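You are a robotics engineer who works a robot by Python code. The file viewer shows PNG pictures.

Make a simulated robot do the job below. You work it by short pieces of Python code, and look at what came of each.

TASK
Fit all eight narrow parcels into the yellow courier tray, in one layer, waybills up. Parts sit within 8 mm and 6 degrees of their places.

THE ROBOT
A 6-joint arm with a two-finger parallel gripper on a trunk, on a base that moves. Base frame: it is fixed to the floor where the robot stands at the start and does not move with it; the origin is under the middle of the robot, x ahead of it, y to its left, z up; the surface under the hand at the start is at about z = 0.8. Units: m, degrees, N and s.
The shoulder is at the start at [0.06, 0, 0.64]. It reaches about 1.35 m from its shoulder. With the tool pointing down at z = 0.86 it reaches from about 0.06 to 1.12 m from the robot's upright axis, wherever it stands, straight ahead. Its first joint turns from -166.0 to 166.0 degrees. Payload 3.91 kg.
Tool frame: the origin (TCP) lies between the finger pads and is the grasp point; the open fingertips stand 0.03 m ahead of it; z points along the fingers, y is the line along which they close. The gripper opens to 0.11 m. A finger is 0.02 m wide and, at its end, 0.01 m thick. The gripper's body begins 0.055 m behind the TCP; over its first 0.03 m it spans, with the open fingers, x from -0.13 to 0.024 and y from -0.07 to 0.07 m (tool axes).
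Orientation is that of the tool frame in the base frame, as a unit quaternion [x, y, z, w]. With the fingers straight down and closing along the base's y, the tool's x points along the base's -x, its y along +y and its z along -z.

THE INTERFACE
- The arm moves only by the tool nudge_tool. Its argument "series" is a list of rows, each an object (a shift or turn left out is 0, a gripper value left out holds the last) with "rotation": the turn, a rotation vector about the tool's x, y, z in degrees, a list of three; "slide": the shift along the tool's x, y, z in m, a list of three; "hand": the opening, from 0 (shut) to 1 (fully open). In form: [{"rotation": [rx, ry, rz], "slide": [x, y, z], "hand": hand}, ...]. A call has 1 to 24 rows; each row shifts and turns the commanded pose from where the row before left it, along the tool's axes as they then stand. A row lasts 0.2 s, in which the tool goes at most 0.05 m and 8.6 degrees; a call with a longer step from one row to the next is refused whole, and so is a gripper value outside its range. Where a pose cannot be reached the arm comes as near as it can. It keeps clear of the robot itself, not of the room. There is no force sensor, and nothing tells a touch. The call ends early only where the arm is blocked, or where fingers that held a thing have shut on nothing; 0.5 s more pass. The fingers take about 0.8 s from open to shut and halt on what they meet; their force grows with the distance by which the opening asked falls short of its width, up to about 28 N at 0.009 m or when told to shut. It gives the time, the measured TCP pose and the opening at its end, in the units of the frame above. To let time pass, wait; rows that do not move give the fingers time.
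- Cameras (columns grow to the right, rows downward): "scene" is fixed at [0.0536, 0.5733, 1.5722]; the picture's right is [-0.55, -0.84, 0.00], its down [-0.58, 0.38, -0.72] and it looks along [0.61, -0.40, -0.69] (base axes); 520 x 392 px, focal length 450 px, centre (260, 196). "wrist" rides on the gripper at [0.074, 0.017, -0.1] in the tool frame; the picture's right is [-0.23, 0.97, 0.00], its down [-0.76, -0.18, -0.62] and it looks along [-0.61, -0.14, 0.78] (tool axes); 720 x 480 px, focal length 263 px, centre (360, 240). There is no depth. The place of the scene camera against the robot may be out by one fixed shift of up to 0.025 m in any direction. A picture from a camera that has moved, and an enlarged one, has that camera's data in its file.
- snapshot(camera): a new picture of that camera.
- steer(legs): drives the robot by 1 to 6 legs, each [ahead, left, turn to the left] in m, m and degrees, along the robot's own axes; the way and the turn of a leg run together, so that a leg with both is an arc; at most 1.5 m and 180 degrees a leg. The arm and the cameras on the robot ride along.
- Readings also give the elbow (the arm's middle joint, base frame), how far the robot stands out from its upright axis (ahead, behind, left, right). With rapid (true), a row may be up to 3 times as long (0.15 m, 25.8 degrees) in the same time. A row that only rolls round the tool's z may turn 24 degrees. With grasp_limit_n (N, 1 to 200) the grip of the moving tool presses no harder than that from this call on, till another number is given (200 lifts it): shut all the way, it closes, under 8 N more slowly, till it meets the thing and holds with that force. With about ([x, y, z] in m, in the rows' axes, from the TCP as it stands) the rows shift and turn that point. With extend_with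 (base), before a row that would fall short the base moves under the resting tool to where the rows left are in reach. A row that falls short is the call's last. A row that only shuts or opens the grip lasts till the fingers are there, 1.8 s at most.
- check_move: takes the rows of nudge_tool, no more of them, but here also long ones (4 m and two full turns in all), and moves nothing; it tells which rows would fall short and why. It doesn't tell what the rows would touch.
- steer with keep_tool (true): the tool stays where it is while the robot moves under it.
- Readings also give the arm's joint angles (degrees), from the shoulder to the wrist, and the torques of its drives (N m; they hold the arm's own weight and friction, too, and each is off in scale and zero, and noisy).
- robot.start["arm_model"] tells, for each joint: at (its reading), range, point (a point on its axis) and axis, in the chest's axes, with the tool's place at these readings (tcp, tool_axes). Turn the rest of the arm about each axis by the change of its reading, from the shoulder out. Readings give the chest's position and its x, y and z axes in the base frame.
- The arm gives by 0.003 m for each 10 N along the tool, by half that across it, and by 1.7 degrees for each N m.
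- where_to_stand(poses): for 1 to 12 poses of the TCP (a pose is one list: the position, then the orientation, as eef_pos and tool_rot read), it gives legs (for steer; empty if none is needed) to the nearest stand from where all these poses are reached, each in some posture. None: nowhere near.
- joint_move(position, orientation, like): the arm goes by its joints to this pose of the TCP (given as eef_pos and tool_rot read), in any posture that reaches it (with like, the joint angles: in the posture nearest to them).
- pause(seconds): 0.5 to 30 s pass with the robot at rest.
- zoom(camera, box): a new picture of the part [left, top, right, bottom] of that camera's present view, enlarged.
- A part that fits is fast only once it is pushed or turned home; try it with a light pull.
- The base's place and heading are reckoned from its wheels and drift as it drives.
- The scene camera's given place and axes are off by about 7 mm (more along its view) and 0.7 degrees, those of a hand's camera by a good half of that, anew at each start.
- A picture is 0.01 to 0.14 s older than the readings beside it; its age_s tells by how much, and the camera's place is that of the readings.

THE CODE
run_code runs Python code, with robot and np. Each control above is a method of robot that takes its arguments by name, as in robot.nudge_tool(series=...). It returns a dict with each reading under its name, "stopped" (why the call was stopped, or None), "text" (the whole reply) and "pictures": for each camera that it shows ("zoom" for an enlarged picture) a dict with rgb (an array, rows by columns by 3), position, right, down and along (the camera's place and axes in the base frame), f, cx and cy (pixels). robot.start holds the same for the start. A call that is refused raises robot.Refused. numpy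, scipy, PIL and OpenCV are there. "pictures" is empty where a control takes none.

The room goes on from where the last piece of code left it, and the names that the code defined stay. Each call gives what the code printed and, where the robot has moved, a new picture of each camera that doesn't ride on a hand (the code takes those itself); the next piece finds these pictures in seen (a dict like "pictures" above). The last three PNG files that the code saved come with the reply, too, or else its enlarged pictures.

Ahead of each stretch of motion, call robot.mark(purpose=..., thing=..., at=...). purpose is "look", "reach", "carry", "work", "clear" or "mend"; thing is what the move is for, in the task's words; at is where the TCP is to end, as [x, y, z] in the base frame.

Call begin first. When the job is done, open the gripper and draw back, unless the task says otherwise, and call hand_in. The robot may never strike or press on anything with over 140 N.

Request:
begin()

```text
The code runs in /workdir/runs/start0.
time_s: 0.0
eef_pos: [0.5861, -0.2176, 1.0617]
tool_rot: [0.0, 1.0, 0.0, -0.001]
width: 0.1101
joint angles: [22.5, -2.8, 0.0, 94.0, 0.0, 88.7, -22.5]
joint torques: [0.63, -22.09, -1.92, -20.79, 0.26, 0.06, -0.03]
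elbow: [0.0747, -0.0061, 1.2361]
robot x, y, heading: [0.0015, 0.0003, 0.1]
stands out: [0.717, 0.305, 0.305, 0.305]
chest position: [0.0619, -0.001, 0.64]
chest axes: [[1.0, 0.0, -0.0027], [0.0, 1.0, 0.0007], [0.0027, -0.0007, 1.0]]
at 0 s; pictures: scene
```

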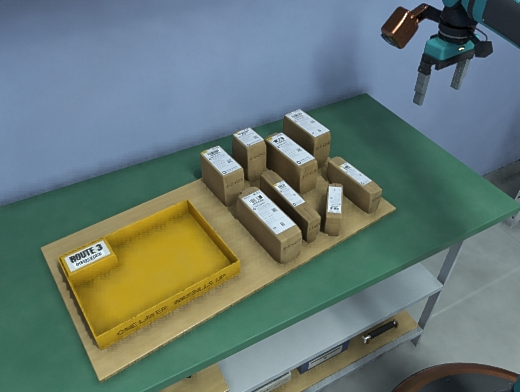

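```python
import numpy as np, json
from PIL import Image
print({k:v for k,v in robot.start.items() if k not in('pictures',)})
P=robot.start['pictures']
for k,p in P.items():
    print(k,{a:b for a,b in p.items() if a!='rgb'},p['rgb'].shape)
z1=robot.zoom(camera='scene',box=[190,95,400,275])
z2=robot.zoom(camera='scene',box=[40,185,260,365])
w=robot.snapshot(camera='wrist')
print(z1['text'])
print(w['text'])
for n,r in (('z1',z1),('z2',z2),('w',w)):
    for k,p in r['pictures'].items():
        print(n,k,{a:b for a,b in p.items() if a!='rgb'},p['rgb'].shape)
        Image.fromarray(p['rgb']).save(n+'.png')
```

```text
{'stopped': None, 'text': 'time_s: 0.0\neef_pos: [0.5861, -0.2176, 1.0617]\ntool_rot: [0.0, 1.0, 0.0, -0.001]\nwidth: 0.1101\njoint angles: [22.5, -2.8, 0.0, 94.0, 0.0, 88.7, -22.5]\njoint torques: [0.63, -22.09, -1.92, -20.79, 0.26, 0.06, -0.03]\nelbow: [0.0747, -0.0061, 1.2361]\nrobot x, y, heading: [0.0015, 0.0003, 0.1]\nstands out: [0.717, 0.305, 0.305, 0.305]\nchest position: [0.0619, -0.001, 0.64]\nchest axes: [[1.0, 0.0, -0.0027], [0.0, 1.0, 0.0007], [0.0027, -0.0007, 1.0]]', 'time_s': 0.0, 'eef_pos': [0.5861, -0.2176, 1.0617], 'tool_rot': [0.0, 1.0, 0.0, -0.001], 'width': 0.1101, 'joint angles': [22.5, -2.8, 0.0, 94.0, 0.0, 88.7, -22.5], 'joint torques': [0.63, -22.09, -1.92, -20.79, 0.26, 0.06, -0.03], 'elbow': [0.0747, -0.0061, 1.2361], 'robot x, y, heading': [0.0015, 0.0003, 0.1], 'stands out': [0.717, 0.305, 0.305, 0.305], 'chest position': [0.0619, -0.001, 0.64], 'chest axes': [[1.0, 0.0, -0.0027], [0.0, 1.0, 0.0007], [0.0027, -0.0007, 1.0]], 'arm_model': {'at': [22.48, -2.79, 0.0, 93.98, 0.02, 88.71, -22.49], 'range': [[-164.0, 164.0], [-84.0, 118.0], [0.0, 0.0], [2.0, 147.0], [-164.0, 164.0], [-115.0, 115.0], [-172.0, 172.0]], 'point': [[-0.0013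, 0.0003, -0.1493], [-0.0017, 0.0004, 0.0007], [-0.0102, 0.0039, 0.1783], [0.0128, -0.0058, 0.5951], [0.1753, -0.073, 0.6381], [0.519, -0.2153, 0.6314], [0.5194, -0.2154, 0.5614]], 'axis': [[0.0027, -0.0007, -1.0], [0.3824, 0.924, 0.0004], [0.0, 0.0, 0.0], [0.3824, 0.924, 0.0004], [0.9239, -0.3823, -0.0181], [0.3824, 0.924, 0.0007], [0.0044, -0.0011, -1.0]], 'slides': [False, False, False, False, False, False, False], 'tcp': [0.5199, -0.2155, 0.4264], 'tool_axes': [[-1.0, -0.0001, -0.0044], [-0.0001, 1.0, -0.0011], [0.0044, -0.0011, -1.0]]}}
scene {'position': array([0.0536, 0.5733, 1.5722]), 'right': array([-0.5472, -0.837 ,  0.    ]), 'down': array([-0.5766,  0.377 , -0.7248]), 'along': array([ 0.6067, -0.3966, -0.6889]), 'f': 450.3, 'cx': 260.0, 'cy': 196.0, 'age_s': 0.053} (392, 520, 3)
wrist {'position': array([ 0.511 , -0.1989,  1.1617]), 'right': array([0.2285, 0.9736, 0.0013]), 'down': array([ 0.7612, -0.1795,  0.6232]), 'along': array([ 0.607 , -0.1414, -0.7821]), 'f': 262.9, 'cx': 360.0, 'cy': 240.0, 'age_s': 0.044} (480, 720, 3)
2.18 times; it has an f, cx and cy of its own
taken
z1 zoom {'position': array([0.0536, 0.5733, 1.5722]), 'right': array([-0.5472, -0.837 ,  0.    ]), 'down': array([-0.5766,  0.377 , -0.7248]), 'along': array([ 0.6067, -0.3966, -0.6889]), 'f': 980.7, 'cx': 183.8, 'cy': 220.0, 'age_s': 0.053} (392, 520, 3)
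z2 zoom {'position': array([0.0536, 0.5733, 1.5722]), 'right': array([-0.5472, -0.837 ,  0.    ]), 'down': array([-0.5766,  0.377 , -0.7248]), 'along': array([ 0.6067, -0.3966, -0.6889]), 'f': 980.7, 'cx': 499.6, 'cy': 24.0, 'age_s': 0.053} (392, 520, 3)
w wrist {'position': array([ 0.511 , -0.1989,  1.1617]), 'right': array([0.2285, 0.9736, 0.0013]), 'down': array([ 0.7612, -0.1795,  0.6232]), 'along': array([ 0.607 , -0.1414, -0.7821]), 'f': 262.9, 'cx': 360.0, 'cy': 240.0, 'age_s': 0.044} (480, 720, 3)
at 0 s; pictures: z1.png, z2.png, w.png
```

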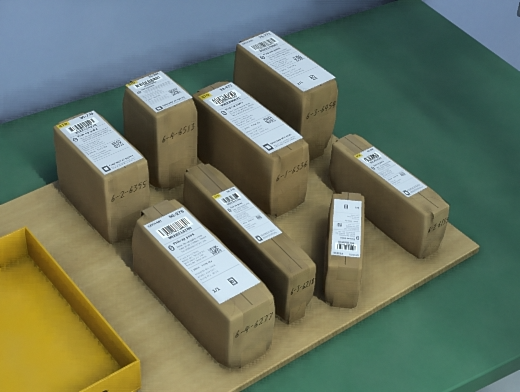

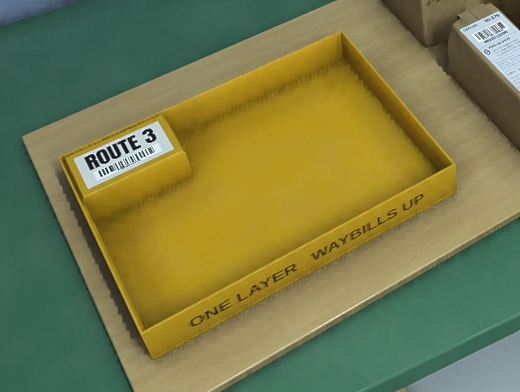

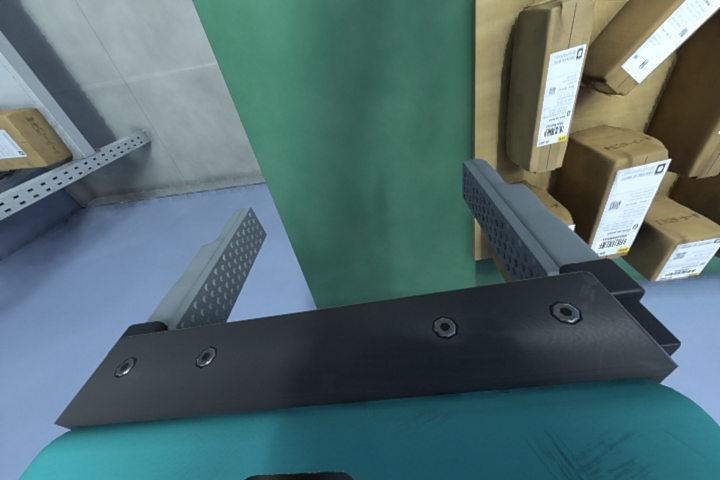

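```python
import cv2
def mosaic(cam,L,T,R,B,W,H,s=6):
    bw,bh=W/s,H/s
    out=np.zeros((int((B-T)*s),int((R-L)*s),3),np.float32); cnt=np.zeros(out.shape[:2],np.float32)
    base=robot.snapshot(camera=cam)['pictures'][cam]
    xs=np.linspace(L,R-bw,max(1,int(np.ceil((R-L-bw)/(bw*0.9)))+1)); ys=np.linspace(T,B-bh,max(1,int(np.ceil((B-T-bh)/(bh*0.9)))+1))
    f=base['f']*s; cx=(base['cx']-L)*s; cy=(base['cy']-T)*s
    for y in ys:
        for x in xs:
            p=robot.zoom(camera=cam,box=[float(x),float(y),float(x+bw),float(y+bh)])['pictures']['zoom']
            k=f/p['f']
            # continuous coords: pixel i covers i..i+1
            M=np.array([[k,0,cx-k*p['cx']+0.5*k-0.5],[0,k,cy-k*p['cy']+0.5*k-0.5]])
            im=cv2.warpAffine(p['rgb'].astype(np.float32),M,(out.shape[1],out.shape[0]))
            m=cv2.warpAffine(np.ones(p['rgb'].shape[:2],np.float32),M,(out.shape[1],out.shape[0]))
            out+=im; cnt+=m
    out/=np.maximum(cnt,1e-3)[...,None]
    d=dict(base); d.update(rgb=np.clip(out,0,255).astype(np.uint8),f=f,cx=cx,cy=cy)
    print(p['f'],p['rgb'].shape,len(xs),len(ys))
    return d
SP=mosaic('scene',190,100,400,275,520,392)
ST=mosaic('scene',35,185,260,385,520,392)
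Image.fromarray(SP['rgb']).save('sp.png');Image.fromarray(ST['rgb']).save('st.png')
print(SP['rgb'].shape,ST['rgb'].shape)
```

```text
2700.8 (392, 520, 3) 3 3
2700.8 (392, 520, 3) 3 4
(1050, 1260, 3) (1200, 1350, 3)
at 0 s; pictures: sp.png, st.png
```

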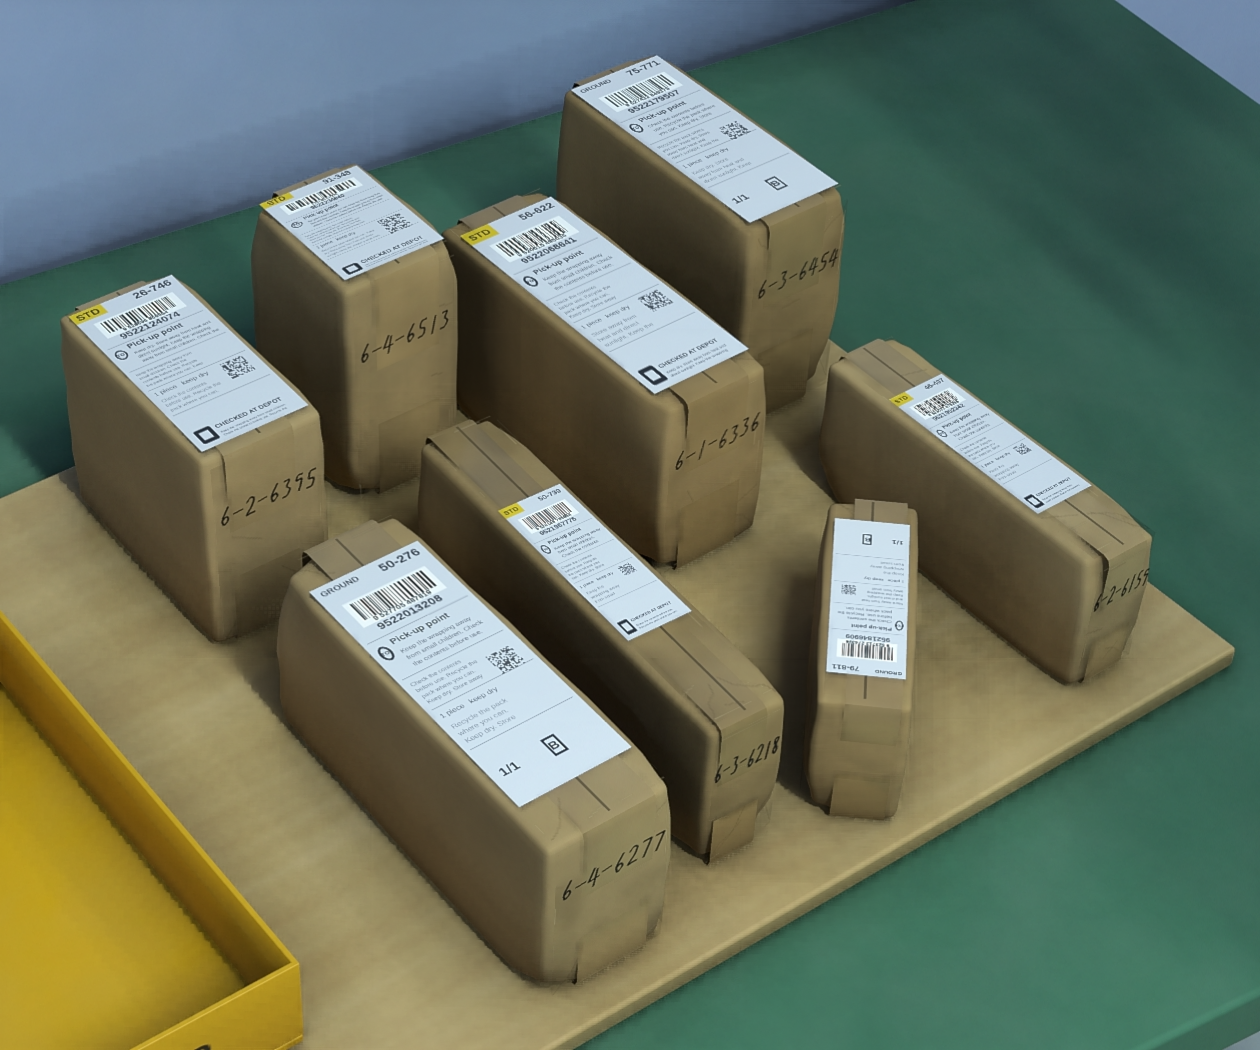

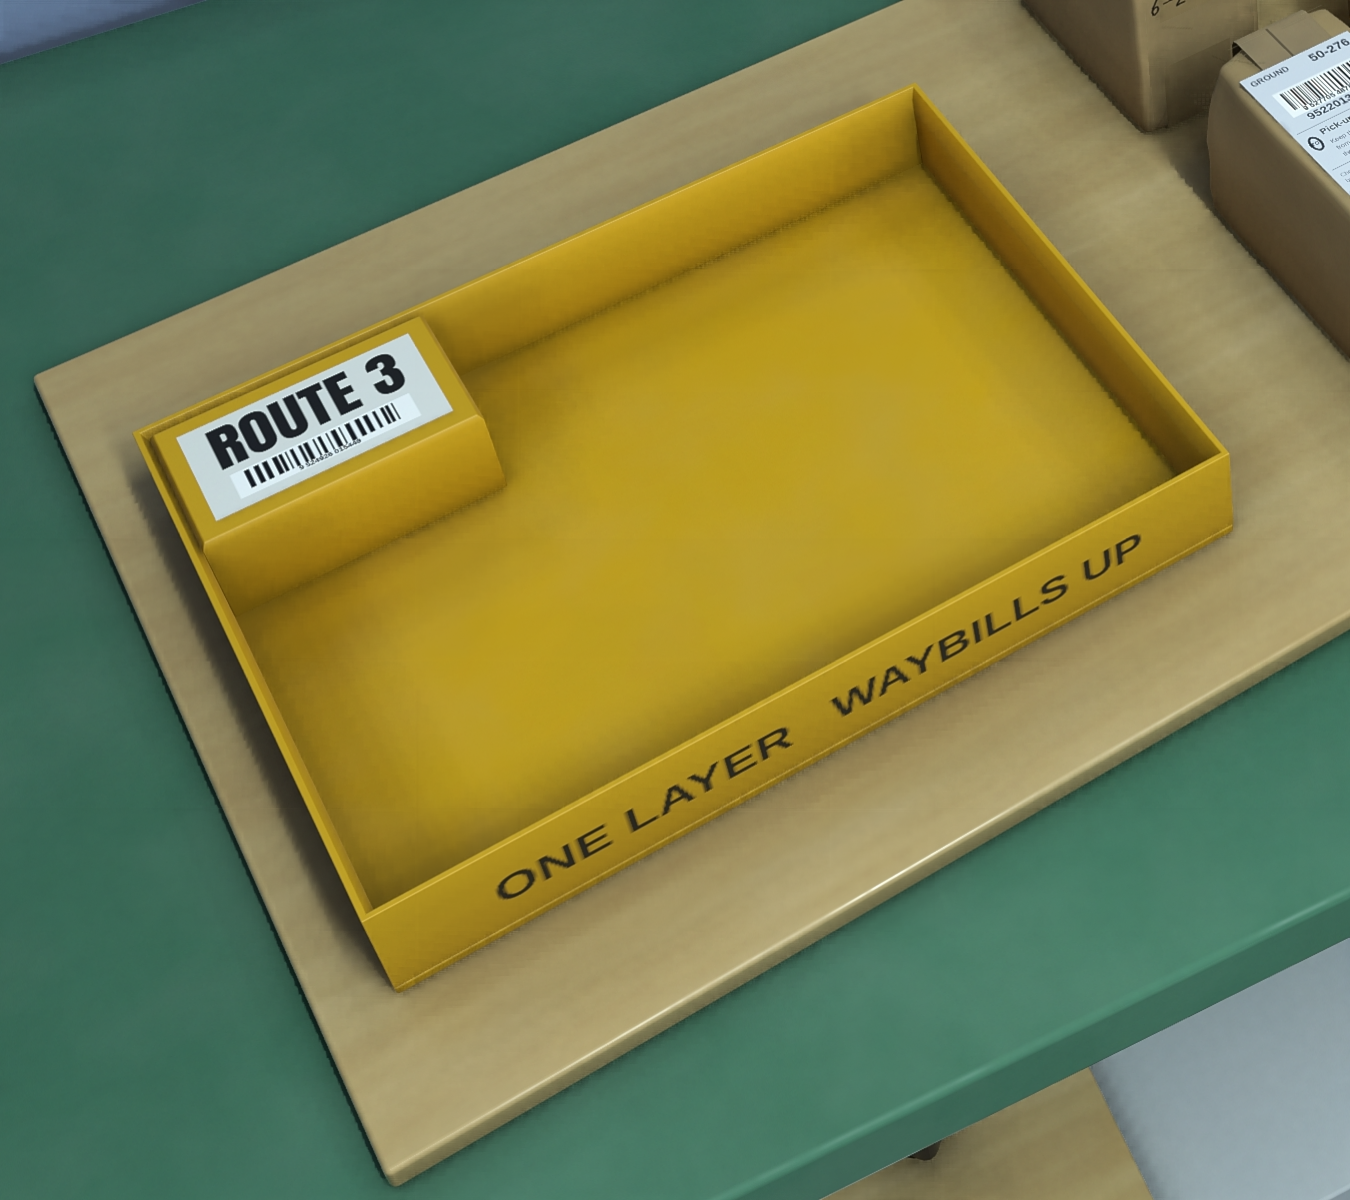

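```python
W0=mosaic('wrist',440,0,720,300,720,480,s=4)
Image.fromarray(W0['rgb']).save('w0.png')
SG=mosaic('scene',370,0,520,120,520,392)
Image.fromarray(SG['rgb']).save('sg.png')
def ray(c,u,v):
    d=c['along']+c['right']*(u-c['cx'])/c['f']+c['down']*(v-c['cy'])/c['f']
    return np.array(c['position']),d/np.linalg.norm(d)
def onz(c,u,v,z):
    o,d=ray(c,u,v); return o+d*(z-o[2])/d[2]
def proj(c,P):
    q=np.asarray(P)-c['position']; z=q@c['along']
    return np.stack([c['cx']+c['f']*(q@c['right'])/z,c['cy']+c['f']*(q@c['down'])/z],-1)
np.set_printoptions(precision=4,suppress=True,linewidth=160)
for z in (0.81,):
    print('board',onz(ST,35,377,z),onz(ST,392,1175,z),onz(SP,1236,648,z))
    print('tray bottom',onz(ST,398,992,z),onz(ST,1233,530,z))
for z in (0.85,0.86,0.87):
    print(z,[onz(ST,*p,z) for p in [(363,916),(1229,454),(915,85),(134,432)]])
```

```text
1051.4 (480, 720, 3) 2 3
2700.8 (392, 520, 3) 2 2
board [0.8497 0.6268 0.81  ] [0.4894 0.6157 0.81  ] [ 0.5121 -0.1148  0.81  ]
tray bottom [0.543  0.5957 0.81  ] [0.5515 0.2963 0.81  ]
0.85 [array([0.546 , 0.5952, 0.85  ]), array([0.553 , 0.2955, 0.85  ]), array([0.7724, 0.3036, 0.85  ]), array([0.7646, 0.6019, 0.85  ])]
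0.86 [array([0.5392, 0.5949, 0.86  ]), array([0.5461, 0.2994, 0.86  ]), array([0.7625, 0.3073, 0.86  ]), array([0.7547, 0.6015, 0.86  ])]
0.87 [array([0.5324, 0.5946, 0.87  ]), array([0.5392, 0.3032, 0.87  ]), array([0.7525, 0.311 , 0.87  ]), array([0.7449, 0.6011, 0.87  ])]
at 0 s; pictures: w0.png, sg.png
```

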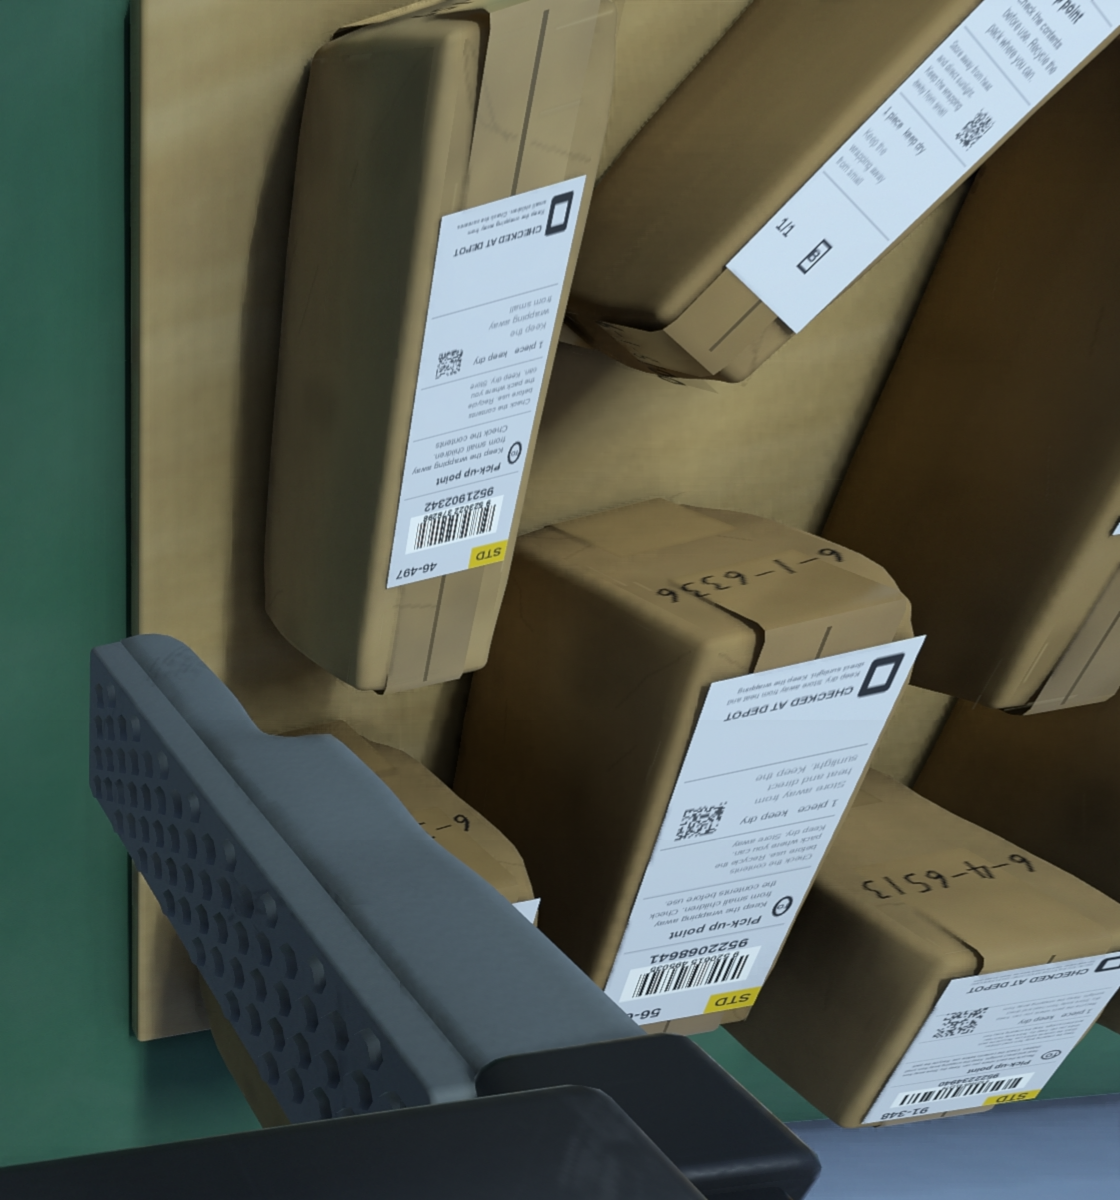

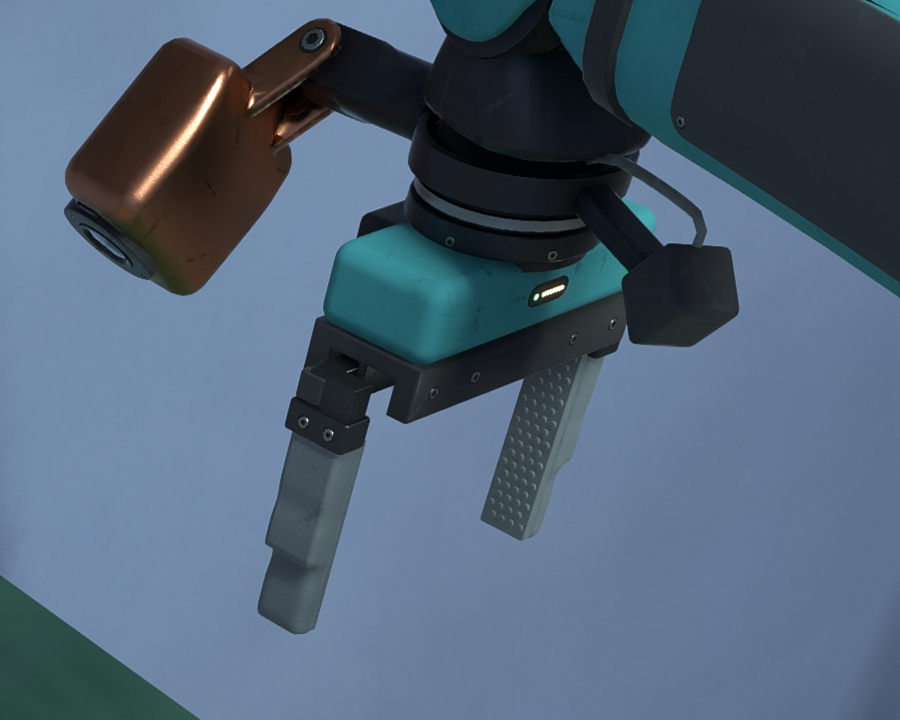

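```python
from scipy.ndimage import map_coordinates, gaussian_filter
from scipy.optimize import least_squares
from scipy.spatial.transform import Rotation as Rot
def edge(img,a,b,cen,r=5,t0=0.08,t1=0.92):
    a=np.array(a,float);b=np.array(b,float);d=(b-a)/np.linalg.norm(b-a);n=np.array([-d[1],d[0]])
    if n@(a-cen)<0:n=-n
    s=np.arange(-r,r+.01,.25);pts=[]
    for t in np.linspace(t0,t1,60):
        p=a+(b-a)*t;q=p+s[:,None]*n
        v=map_coordinates(img,[q[:,1]-.5,q[:,0]-.5],order=1,mode='nearest');g=-np.gradient(v)
        g=gaussian_filter(g,2);i=g.argmax()
        if 0<i<len(s)-1: pts.append(p+n*s[i])
    pts=np.array(pts);k=np.ones(len(pts),bool)
    for it in range(6):
        m=pts[k].mean(0);nn=np.linalg.svd(pts[k]-m)[2][1];e=np.abs((pts-m)@nn);k=e<max(0.35,np.percentile(e,70))
    return np.r_[nn,-nn@m]
def quad(c,pts,r=5):
    img=c['rgb'].astype(float);img=gaussian_filter(img[...,1]*.6+img[...,2]*.4,0.7)
    pts=np.array(pts,float)
    for rr in (r,3):
        cen=pts.mean(0)
        L=[edge(img,pts[i],pts[(i+1)%4],cen,rr) for i in range(4)]
        o=[np.cross(L[i-1],L[i]) for i in range(4)];pts=np.array([x[:2]/x[2] for x in o])
    return pts
LS=dict(A=[(69,312),(172,275),(311,404),(201,452)],B=[(260,203),(357,165),(443,238),(345,281)],C=[(571,89),(657,55),(839,184),(749,222)],D=[(459,233),(552,196),(749,349),(654,393)],E=[(889,398),(942,372),(1093,485),(1036,515)],F=[(906,681),(826,672),(834,518),(909,524)],G=[(498,510),(557,484),(692,610),(629,640)],H=[(309,592),(418,541),(632,748),(520,806)])
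LS={k:quad(SP,v) for k,v in LS.items()}
for k in LS: print(k,LS[k].round(1).tolist())
def tri(obs):
    A=np.zeros((3,3));b=np.zeros(3);R=[ray(c,*uv) for c,uv in obs]
    for o,d in R:
        M=np.eye(3)-np.outer(d,d);A+=M;b+=M@o
    P=np.linalg.solve(A,b);return P,max(np.linalg.norm(np.cross(P-o,d)) for o,d in R)
OW0={('E',0):(504,561),('E',1):(387,588),('E',2):(442,216),('E',3):(586,176),('D',0):(754,1007),('D',2):(709,683),('D',3):(926,635),('F',2):(796,333),('F',3):(726,266),('B',1):(862,1123),('B',2):(948,981),('C',3):(540,898)}
for (k,i),uv in OW0.items(): print(k,i,*tri([(SP,LS[k][i]),(W0,uv)]))
T=np.array(robot.start['eef_pos'])
for sy in (1,-1):
  for sx in (1,-1): print(sx,sy,proj(SG,T+[sx*.01,sy*.055,-.03]),proj(SG,T+[sx*.01,sy*.065,-.03]), proj(W0,T+[sx*.01,sy*.055,-.03]))
```

```text
A [[68.4, 316.7], [170.2, 275.2], [314.0, 402.6], [201.8, 451.8]]
B [[259.1, 204.3], [356.5, 165.1], [444.0, 238.6], [344.9, 280.1]]
C [[570.8, 89.9], [657.0, 55.3], [838.6, 183.4], [749.9, 222.7]]
D [[459.8, 235.9], [551.0, 196.7], [749.2, 348.6], [654.9, 393.8]]
E [[888.5, 399.5], [941.9, 373.7], [1091.6, 485.4], [1037.8, 513.8]]
F [[905.8, 679.4], [826.2, 671.6], [835.0, 518.0], [909.9, 524.9]]
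G [[497.7, 510.8], [559.8, 483.7], [691.8, 611.0], [628.3, 640.9]]
H [[309.2, 591.9], [417.3, 540.7], [631.9, 747.1], [519.2, 807.2]]
E 0 [ 0.6355 -0.0226  0.8984] 0.003793833864684915
E 1 [ 0.6356 -0.0497  0.8992] 0.003846399827332368
E 2 [ 0.5565 -0.0527  0.8983] 0.005264546863335202
E 3 [ 0.5562 -0.0256  0.8976] 0.005221207796762479
D 0 [0.7909 0.0728 0.9182] 0.0018668483070564089
D 2 [0.6699 0.0202 0.9186] 0.0026890271620558324
D 3 [0.6687 0.0664 0.9179] 0.0027598548062980756
F 2 [0.5999 0.0332 0.891 ] 0.004037397215737495
F 3 [0.5818 0.0127 0.8914] 0.004573277752757522
B 1 [0.8266 0.099  0.9408] 0.0008199947516977424
B 2 [0.7674 0.0961 0.9404] 0.0014974812887956206
C 3 [ 0.7161 -0.0156  0.935 ] 0.001830566491284059
1 1 [207.9011 636.1384] [188.5233 644.2694] [ 67.5703 798.5392]
-1 1 [248.7686 661.2161] [229.3161 669.5499] [ 66.8301 666.4634]
1 -1 [411.2742 550.8015] [428.9174 543.3984] [-657.013  940.678]
-1 -1 [452.81   573.8013] [470.5011 566.2222] [-715.6975  833.5337]
at 0 s; pictures: none, as the robot has not moved
```

```python
WF=mosaic('wrist',140,140,620,360,720,480,s=3)
Image.fromarray(WF['rgb']).save('wf.png')
def crop(c,box,s,name=None,grid=20):
    l,t,r,b=box
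    im=cv2.resize(c['rgb'][t:b,l:r],None,fx=s,fy=s,interpolation=cv2.INTER_CUBIC).copy()
    for x in range((l//grid+1)*grid,r,grid):
        cv2.line(im,(int((x-l)*s),0),(int((x-l)*s),8),(255,0,0),1);cv2.putText(im,str(x),(int((x-l)*s)-12,20),0,.35,(255,0,0),1)
        for y in range((t//grid+1)*grid,b,grid): cv2.circle(im,(int((x-l)*s),int((y-t)*s)),1,(255,0,0),-1)
    for y in range((t//grid+1)*grid,b,grid):
        cv2.line(im,(0,int((y-t)*s)),(8,int((y-t)*s)),(255,0,0),1);cv2.putText(im,str(y),(10,int((y-t)*s)+4),0,.35,(255,0,0),1)
    if name: Image.fromarray(im).save(name)
    return im
pts=[(363,916),(1229,454),(915,85),(140,432),(398,990),(1233,528),(205,545),(480,415),(425,315),(503,482),(920,162),(243,618)]
ims=[crop(ST,(x-40,y-40,x+40,y+40),4) for x,y in pts]
Image.fromarray(np.vstack([np.hstack(ims[i:i+4]) for i in (0,4,8)])).save('c.png')
```

```text
788.6 (480, 720, 3) 3 2
at 0 s; pictures: wf.png, c.png
```

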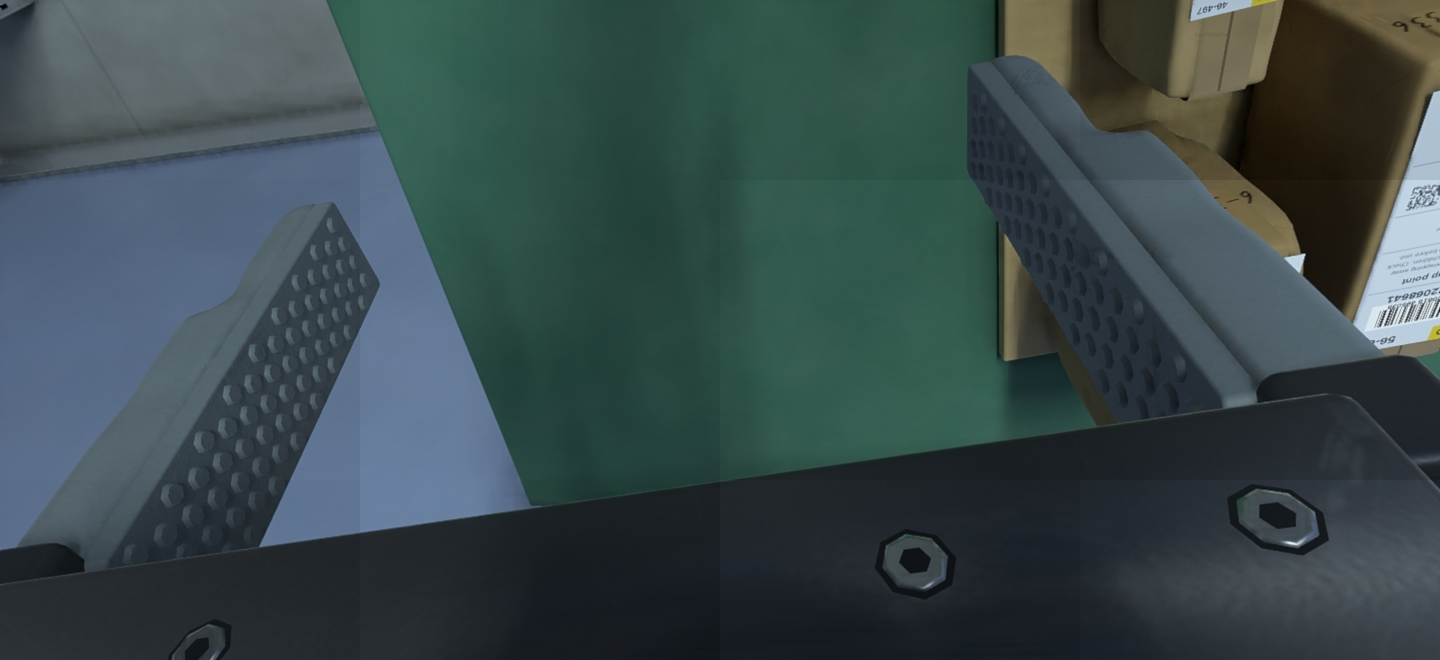

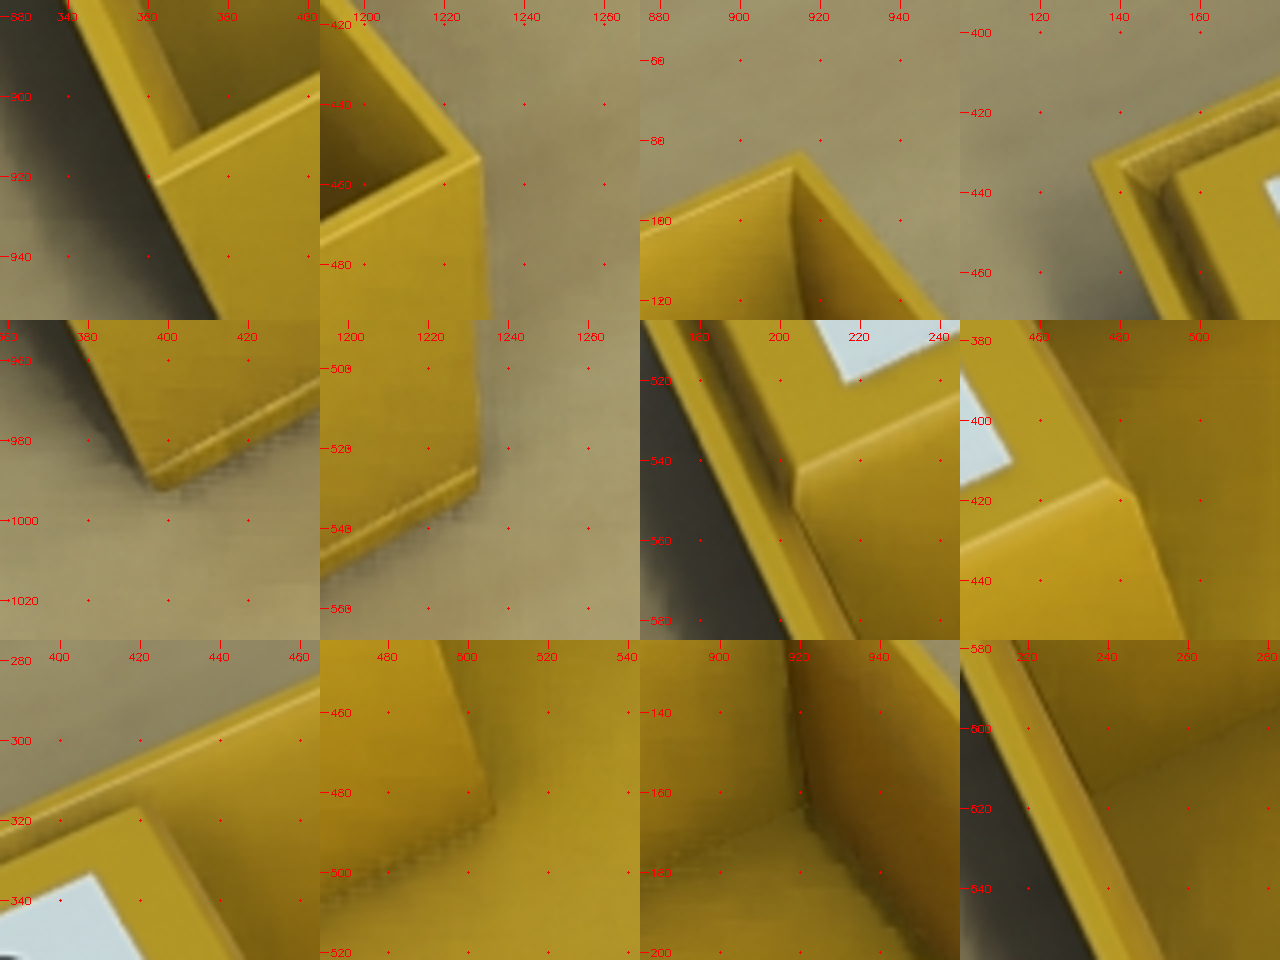

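```python
LS_R=quad(ST,[(176,437),(408,333),(453,410),(216,521)])
OBS=[]  # (cam, kind, key, uv, sigma_px)
def add(c,kind,key,uv,s): OBS.append((c,kind,key,np.array(uv,float),s))
for k in LS:
    for i in range(4): add(SP,'s',(k,i),LS[k][i],0.7)
for i in range(4): add(ST,'s',('R',i),LS_R[i],0.7)
for key,uv in OW0.items(): add(W0,'w',key,uv,1.5)
# corner order: 0:(+x,+y) 1:(+x,-y) 2:(-x,-y) 3:(-x,+y)
for i,uv in enumerate([(140,433),(913,87.5),(1221,452.5),(365.5,914)]): add(ST,'s',('Ti',i),uv,1.2)
for i,uv in enumerate([(132.5,432),(915,82.5),(1229.5,453.5),(361.5,922.5)]): add(ST,'s',('To',i),uv,1.2)
add(ST,'s',('Tb',3),(397,994),1.5);add(ST,'s',('Tb',2),(1233,531),1.5)
add(ST,'s',('Bd',0),(34,376),2);add(ST,'s',('Bd',3),(390,1177),2);add(SP,'s',('Bd',2),(1237,648),2);add(W0,'w',('Bd',1),(136,1041),3)
T0=np.array(robot.start['eef_pos']);R0=Rot.from_quat(robot.start['tool_rot'])
def tp(wx,wy,dz=.03): return ('fix',T0+R0.apply([-wx,wy,dz]))
for key,uv in [(tp(.01,.065),(258,612)),(tp(-.01,.065),(298,636)),(tp(-.01,.055),(316,629)),(tp(.01,-.055),(481,519)),(tp(-.01,-.055),(523,541)),(tp(-.01,-.065),(539,534))]: add(SG,'s',key,uv,2.5)
for key,uv in [(tp(-.01,.055),(967,64)),(tp(.01,.055),(967,175)),(tp(-.01,-.055),(332,201)),(tp(.01,-.055),(380,284))]: add(WF,'w',key,uv,4)
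SG4=np.array([[1,1],[1,-1],[-1,-1],[-1,1]])*.5
def rect(p,i,g=0):
    x,y,z,a,L,W=p[:6];c,s=np.cos(a),np.sin(a);u,v=SG4[i]*[L+2*g,W+2*g]
    return np.array([x+c*u-s*v,y+s*u+c*v,z])
X=dict(s=np.zeros(6),w=np.zeros(6),T=np.array([.66,.45,.85,0.03,.215,.295,.003]),Bd=np.array([.68,.25,.81,.03,.36,.73]),R=np.array([.73,.55,.85,.03,.04,.08]))
z0=dict(A=.92,B=.94,C=.935,D=.918,E=.898,F=.891,G=.9,H=.9)
for k in LS:
    q=np.array([onz(SP,*p,z0[k]) for p in LS[k]]);d=q[0]-q[3]
    X[k]=np.r_[q.mean(0),np.arctan2(d[1],d[0]),np.linalg.norm(d),np.linalg.norm(q[0]-q[1])]
def fix(c,kind,X_=None):
    p=(X_ or X)[kind];M=np.stack([c['right'],c['down'],c['along']],1);U,_,V=np.linalg.svd(M);M=U@V
    M2=M@Rot.from_rotvec(p[3:6]).as_matrix();d=dict(c)
    d.update(position=c['position']+M@p[:3],right=M2[:,0],down=M2[:,1],along=M2[:,2]);return d
def pt(key,X):
    k,i=key
    if k=='fix':return i
    if k=='Ti':return rect(X['T'],i)
    if k=='To':return rect(X['T'],i,X['T'][6])
    if k=='Tb':
        q=rect(X['T'],i,X['T'][6]);q[2]=X['Bd'][2];return q
    return rect(X[k],i)
def solve(verbose=True):
    global X
    ks=list(X);ns=np.cumsum([0]+[len(X[k]) for k in ks])
    un=lambda x:{k:x[ns[j]:ns[j+1]] for j,k in enumerate(ks)}
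    def res(x):
        Y=un(x);cc={};r=[]
        for c,kind,key,uv,s in OBS:
            if id(c) not in cc: cc[id(c)]=fix(c,kind,Y)
            r.append((proj(cc[id(c)],pt(key,Y))-uv)/s)
        r+=[Y['s'][:3]/.016,Y['s'][3:]/.01,Y['w'][:3]/.003,Y['w'][3:]/.006,[(Y[k][2]-z0[k])/.03 for k in z0],[(Y['R'][2]-Y['T'][2])/.01]]
        return np.concatenate(r)
    s=least_squares(res,np.concatenate([X[k] for k in ks]),loss='soft_l1',f_scale=2,x_scale=.01)
    X=un(s.x);sd=un(np.sqrt(np.diag(np.linalg.inv(s.jac.T@s.jac))))
    if verbose:
        for k in ks: print(k,X[k],'+-',sd[k][:3])
        r=res(s.x)[:2*len(OBS)].reshape(-1,2);print('rms',np.sqrt((r**2).mean()))
        for o,e in zip(OBS,r):
            if np.abs(e).max()>2.2:print(o[1],o[2],e*o[4])
solve()
```

```text
s [-0.0127  0.0169  0.0115  0.0081 -0.0081  0.001 ] +- [0.0044 0.0027 0.0072]
w [ 0.0019 -0.0003  0.0107  0.0016 -0.0029 -0.0041] +- [0.0007 0.0006 0.0008]
T [0.6599 0.4678 0.8493 0.0339 0.2146 0.2908 0.0019] +- [0.0029 0.0048 0.0023]
Bd [0.6847 0.2784 0.8079 0.0352 0.3581 0.7182] +- [0.0025 0.0036 0.0025]
R [0.7339 0.5663 0.8493 0.0341 0.0421 0.0801] +- [0.0102 0.0056 0.0103]
A [0.7753 0.2307 0.92   0.0464 0.0976 0.0469] +- [0.0341 0.0173 0.03  ]
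B [0.8151 0.1338 0.9212 0.0391 0.0616 0.0471] +- [0.0022 0.0027 0.0015]
C [ 0.7955 -0.0266  0.9134  0.0358  0.1188  0.0472] +- [0.0019 0.0017 0.0014]
D [0.7483 0.0584 0.8975 0.0471 0.1263 0.0473] +- [0.0017 0.0021 0.0015]
E [ 0.6107 -0.0278  0.8759  0.0338  0.0826  0.028 ] +- [0.001  0.0013 0.0015]
F [0.5733 0.0618 0.8699 2.4189 0.0826 0.028 ] +- [0.0012 0.0019 0.0016]
G [ 0.6189  0.1548  0.9    -0.0027  0.0804  0.0273] +- [0.0259 0.0201 0.03  ]
H [0.5988 0.2224 0.9    0.035  0.1242 0.0463] +- [0.025  0.0171 0.03  ]
rms 0.556572027206218
s ('A', 1) [ 1.6571 -1.1895]
s ('A', 2) [-2.5222  0.4105]
s ('A', 3) [ 1.6275 -0.1848]
at 0 s; pictures: none, as the robot has not moved
```

```python
z0.update(A=.916,G=.882,H=.886,B=.921,C=.913,D=.897,E=.876,F=.87)
solve(False)
def ortho(c,kind,p,hl=.12,hw=.055,s=3000,z=None,grid=True):
    c=fix(c,kind);x,y,zz,a=p[:4];z=zz if z is None else z
    n,m=int(2*hl*s),int(2*hw*s)
    U=hl-(np.arange(n)[:,None]+.5)/s+np.zeros((1,m));V=hw-(np.arange(m)[None]+.5)/s+np.zeros((n,1))
    Pw=np.stack([x+np.cos(a)*U-np.sin(a)*V,y+np.sin(a)*U+np.cos(a)*V,z+0*U],-1)
    q=(proj(c,Pw)-.5).astype(np.float32)
    im=cv2.remap(c['rgb'],q[...,0],q[...,1],cv2.INTER_LINEAR)
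    im=(255*(im/255.)**.75).astype(np.uint8)
    if grid:
      for u in np.arange(-int(hl*100),int(hl*100)+1):
        r=int((hl-u/100)*s);cv2.putText(im,str(u*10),(0,r+4),0,.35,(255,0,0),1)
        for v in np.arange(-int(hw*100),int(hw*100)+1): cv2.circle(im,(int((hw-v/100)*s),r),1,(255,0,0) if u%5 and v%5 else (0,0,255),-1)
    return im
Image.fromarray(np.hstack([ortho(SP,'s',X[k]) for k in 'ABCD'])).save('a.png')
Image.fromarray(np.hstack([ortho(SP,'s',X[k]) for k in 'EFGH'])).save('b.png')
Image.fromarray(ortho(ST,'s',X['T'],.13,.17)).save('c.png')
```

```text
at 0 s; pictures: a.png, b.png, c.png
```

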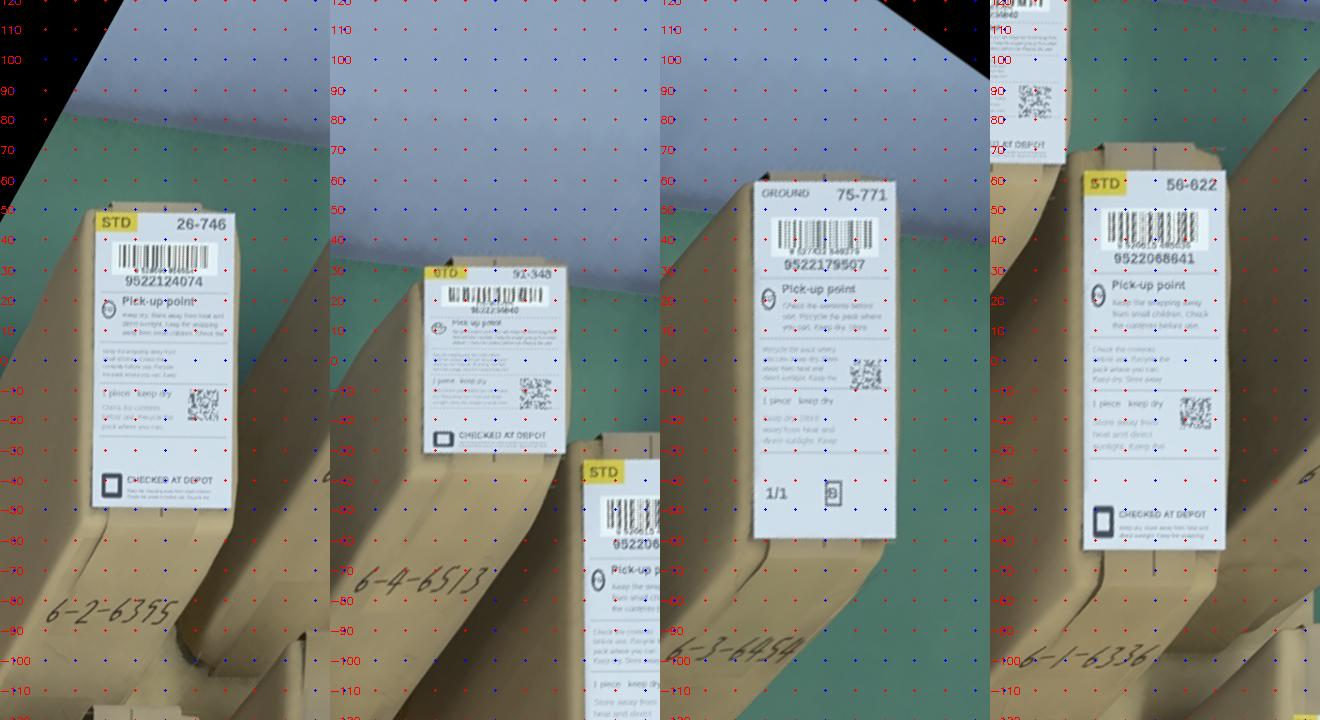

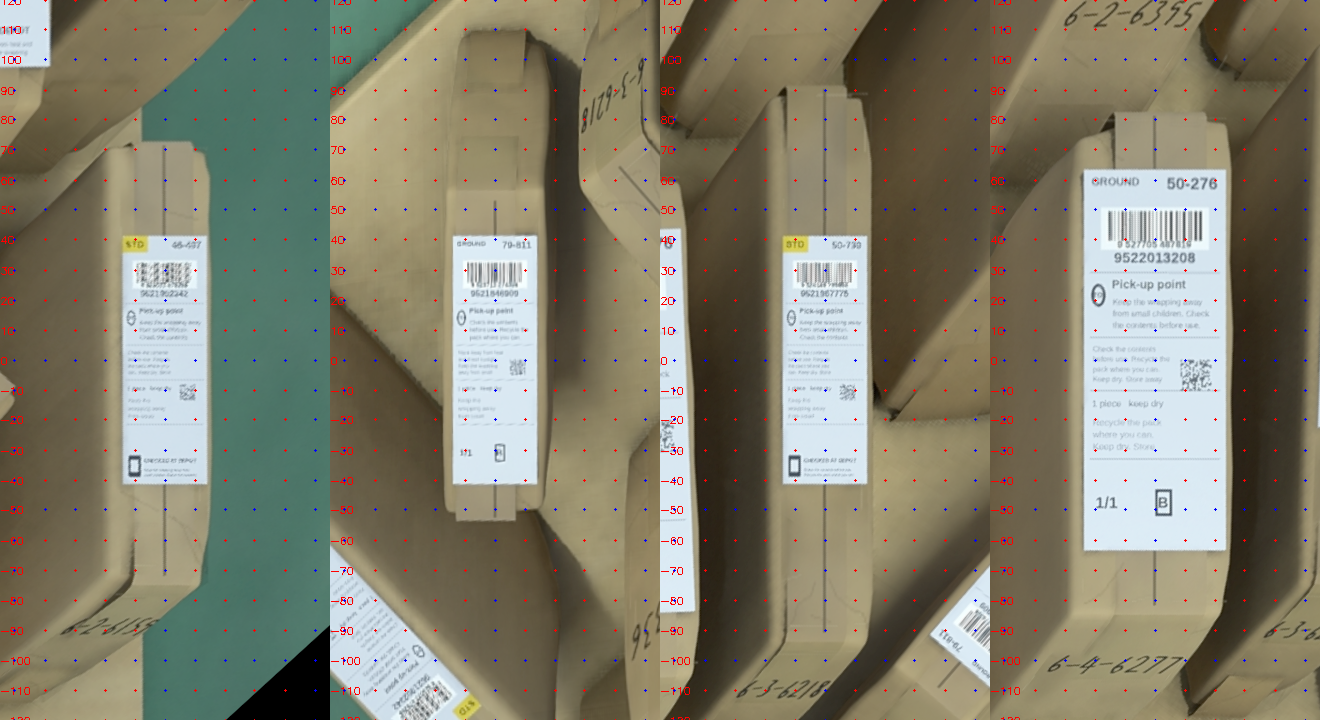

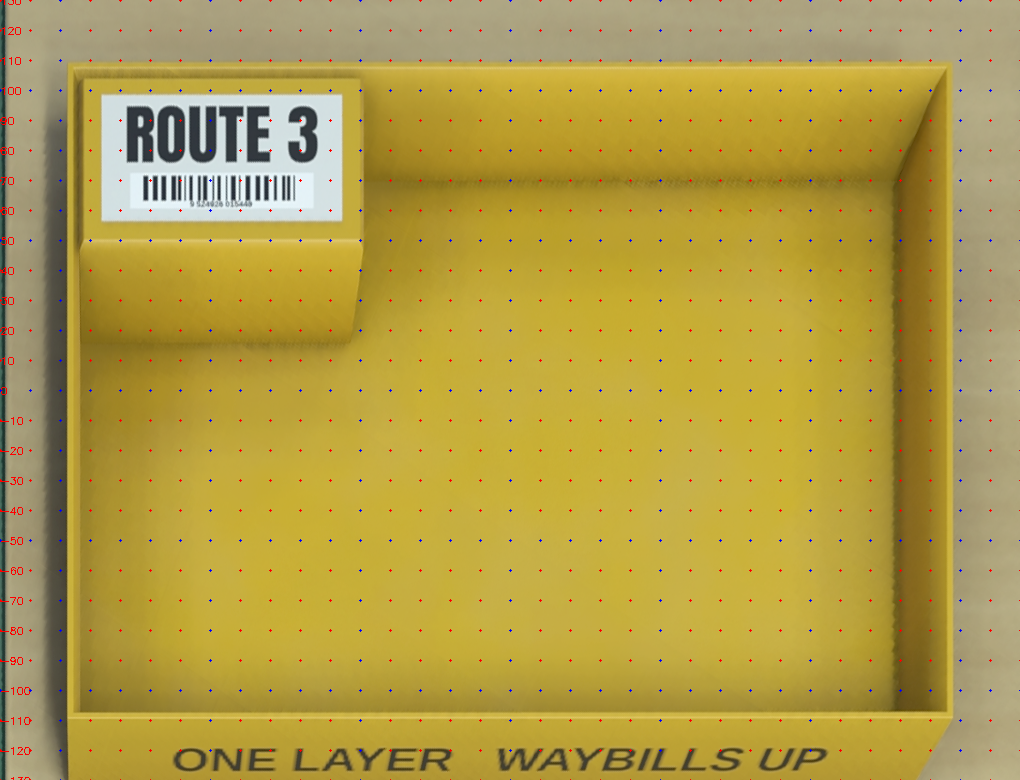

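```python
SZ=dict(A=(6,3),B=(4,3),C=(7,3),D=(8,3),E=(8,2),F=(6,2),G=(10,2),H=(9,3))
g=np.full((11,15),'.');g[:3,:5]='#'
sols=[]
def rec(left,pl):
    if not left: sols.append((g.copy(),dict(pl)));return
    r,c=np.argwhere(g=='.')[0]
    for k in left:
        for h,w_ in (SZ[k],SZ[k][::-1]):
            if r+h<=11 and c+w_<=15 and (g[r:r+h,c:c+w_]=='.').all():
                g[r:r+h,c:c+w_]=k;pl[k]=(r,c,h,w_);rec([x for x in left if x!=k],pl);g[r:r+h,c:c+w_]='.';del pl[k]
rec(list(SZ),{})
print(len(sols))
for j in range(0,min(len(sols),64),8):
    print('   '.join(str(i).ljust(15) for i in range(j,min(j+8,len(sols)))))
    for r in range(11): print('   '.join(''.join(s[0][r]) for s in sols[j:j+8]))
for k in SZ: print(k,X[k],X[k][2]-X['Bd'][2])
def boxpts(p,L,W,zb):
    q=np.r_[p[:4],L,W];top=np.array([rect(q,i) for i in range(4)]);bot=top.copy();bot[:,2]=zb;return top,bot
def drawbox(im,c,p,L,W,zb,col=(255,0,0)):
    t,b=boxpts(p,L,W,zb);t=((proj(c,t)-.5)*16).astype(int);b=((proj(c,b)-.5)*16).astype(int)
    for i in range(4):
        for a_,b_ in ((t[i],t[i-1]),(b[i],b[i-1]),(t[i],b[i])): cv2.line(im,tuple(map(int,a_)),tuple(map(int,b_)),col,1,cv2.LINE_AA,4)
im=SP['rgb'].copy()
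for k in SZ: drawbox(im,fix(SP,'s'),X[k],SZ[k][0]*.0192-.004,SZ[k][1]*.0192-.004,X['Bd'][2])
Image.fromarray(im).save('a.png')
```

```text
1
0              
#####DDDDDDDDEE
#####DDDDDDDDEE
#####DDDDDDDDEE
AAAGGGGGGGGGGEE
AAAGGGGGGGGGGEE
AAABBBCCCCCCCEE
AAABBBCCCCCCCEE
AAABBBCCCCCCCEE
AAABBBHHHHHHHHH
FFFFFFHHHHHHHHH
FFFFFFHHHHHHHHH
A [0.7798 0.229  0.916  0.0467 0.0982 0.0472] 0.1083812481750357
B [0.8153 0.1341 0.921  0.0393 0.0617 0.0472] 0.11336342012853051
C [ 0.7957 -0.0265  0.9132  0.036   0.1189  0.0472] 0.10554563918276305
D [0.7485 0.0586 0.8973 0.0473 0.1265 0.0474] 0.08967527643915219
E [ 0.6108 -0.0278  0.8756  0.034   0.0827  0.0281] 0.06801689863847693
F [0.5734 0.062  0.8697 2.4191 0.0827 0.028 ] 0.06205841651465571
G [ 0.6343  0.1434  0.882  -0.0025  0.0826  0.0281] 0.07438127281498597
H [0.6102 0.2151 0.886  0.0353 0.1269 0.0473] 0.07838127409735518
at 0 s; pictures: a.png
```

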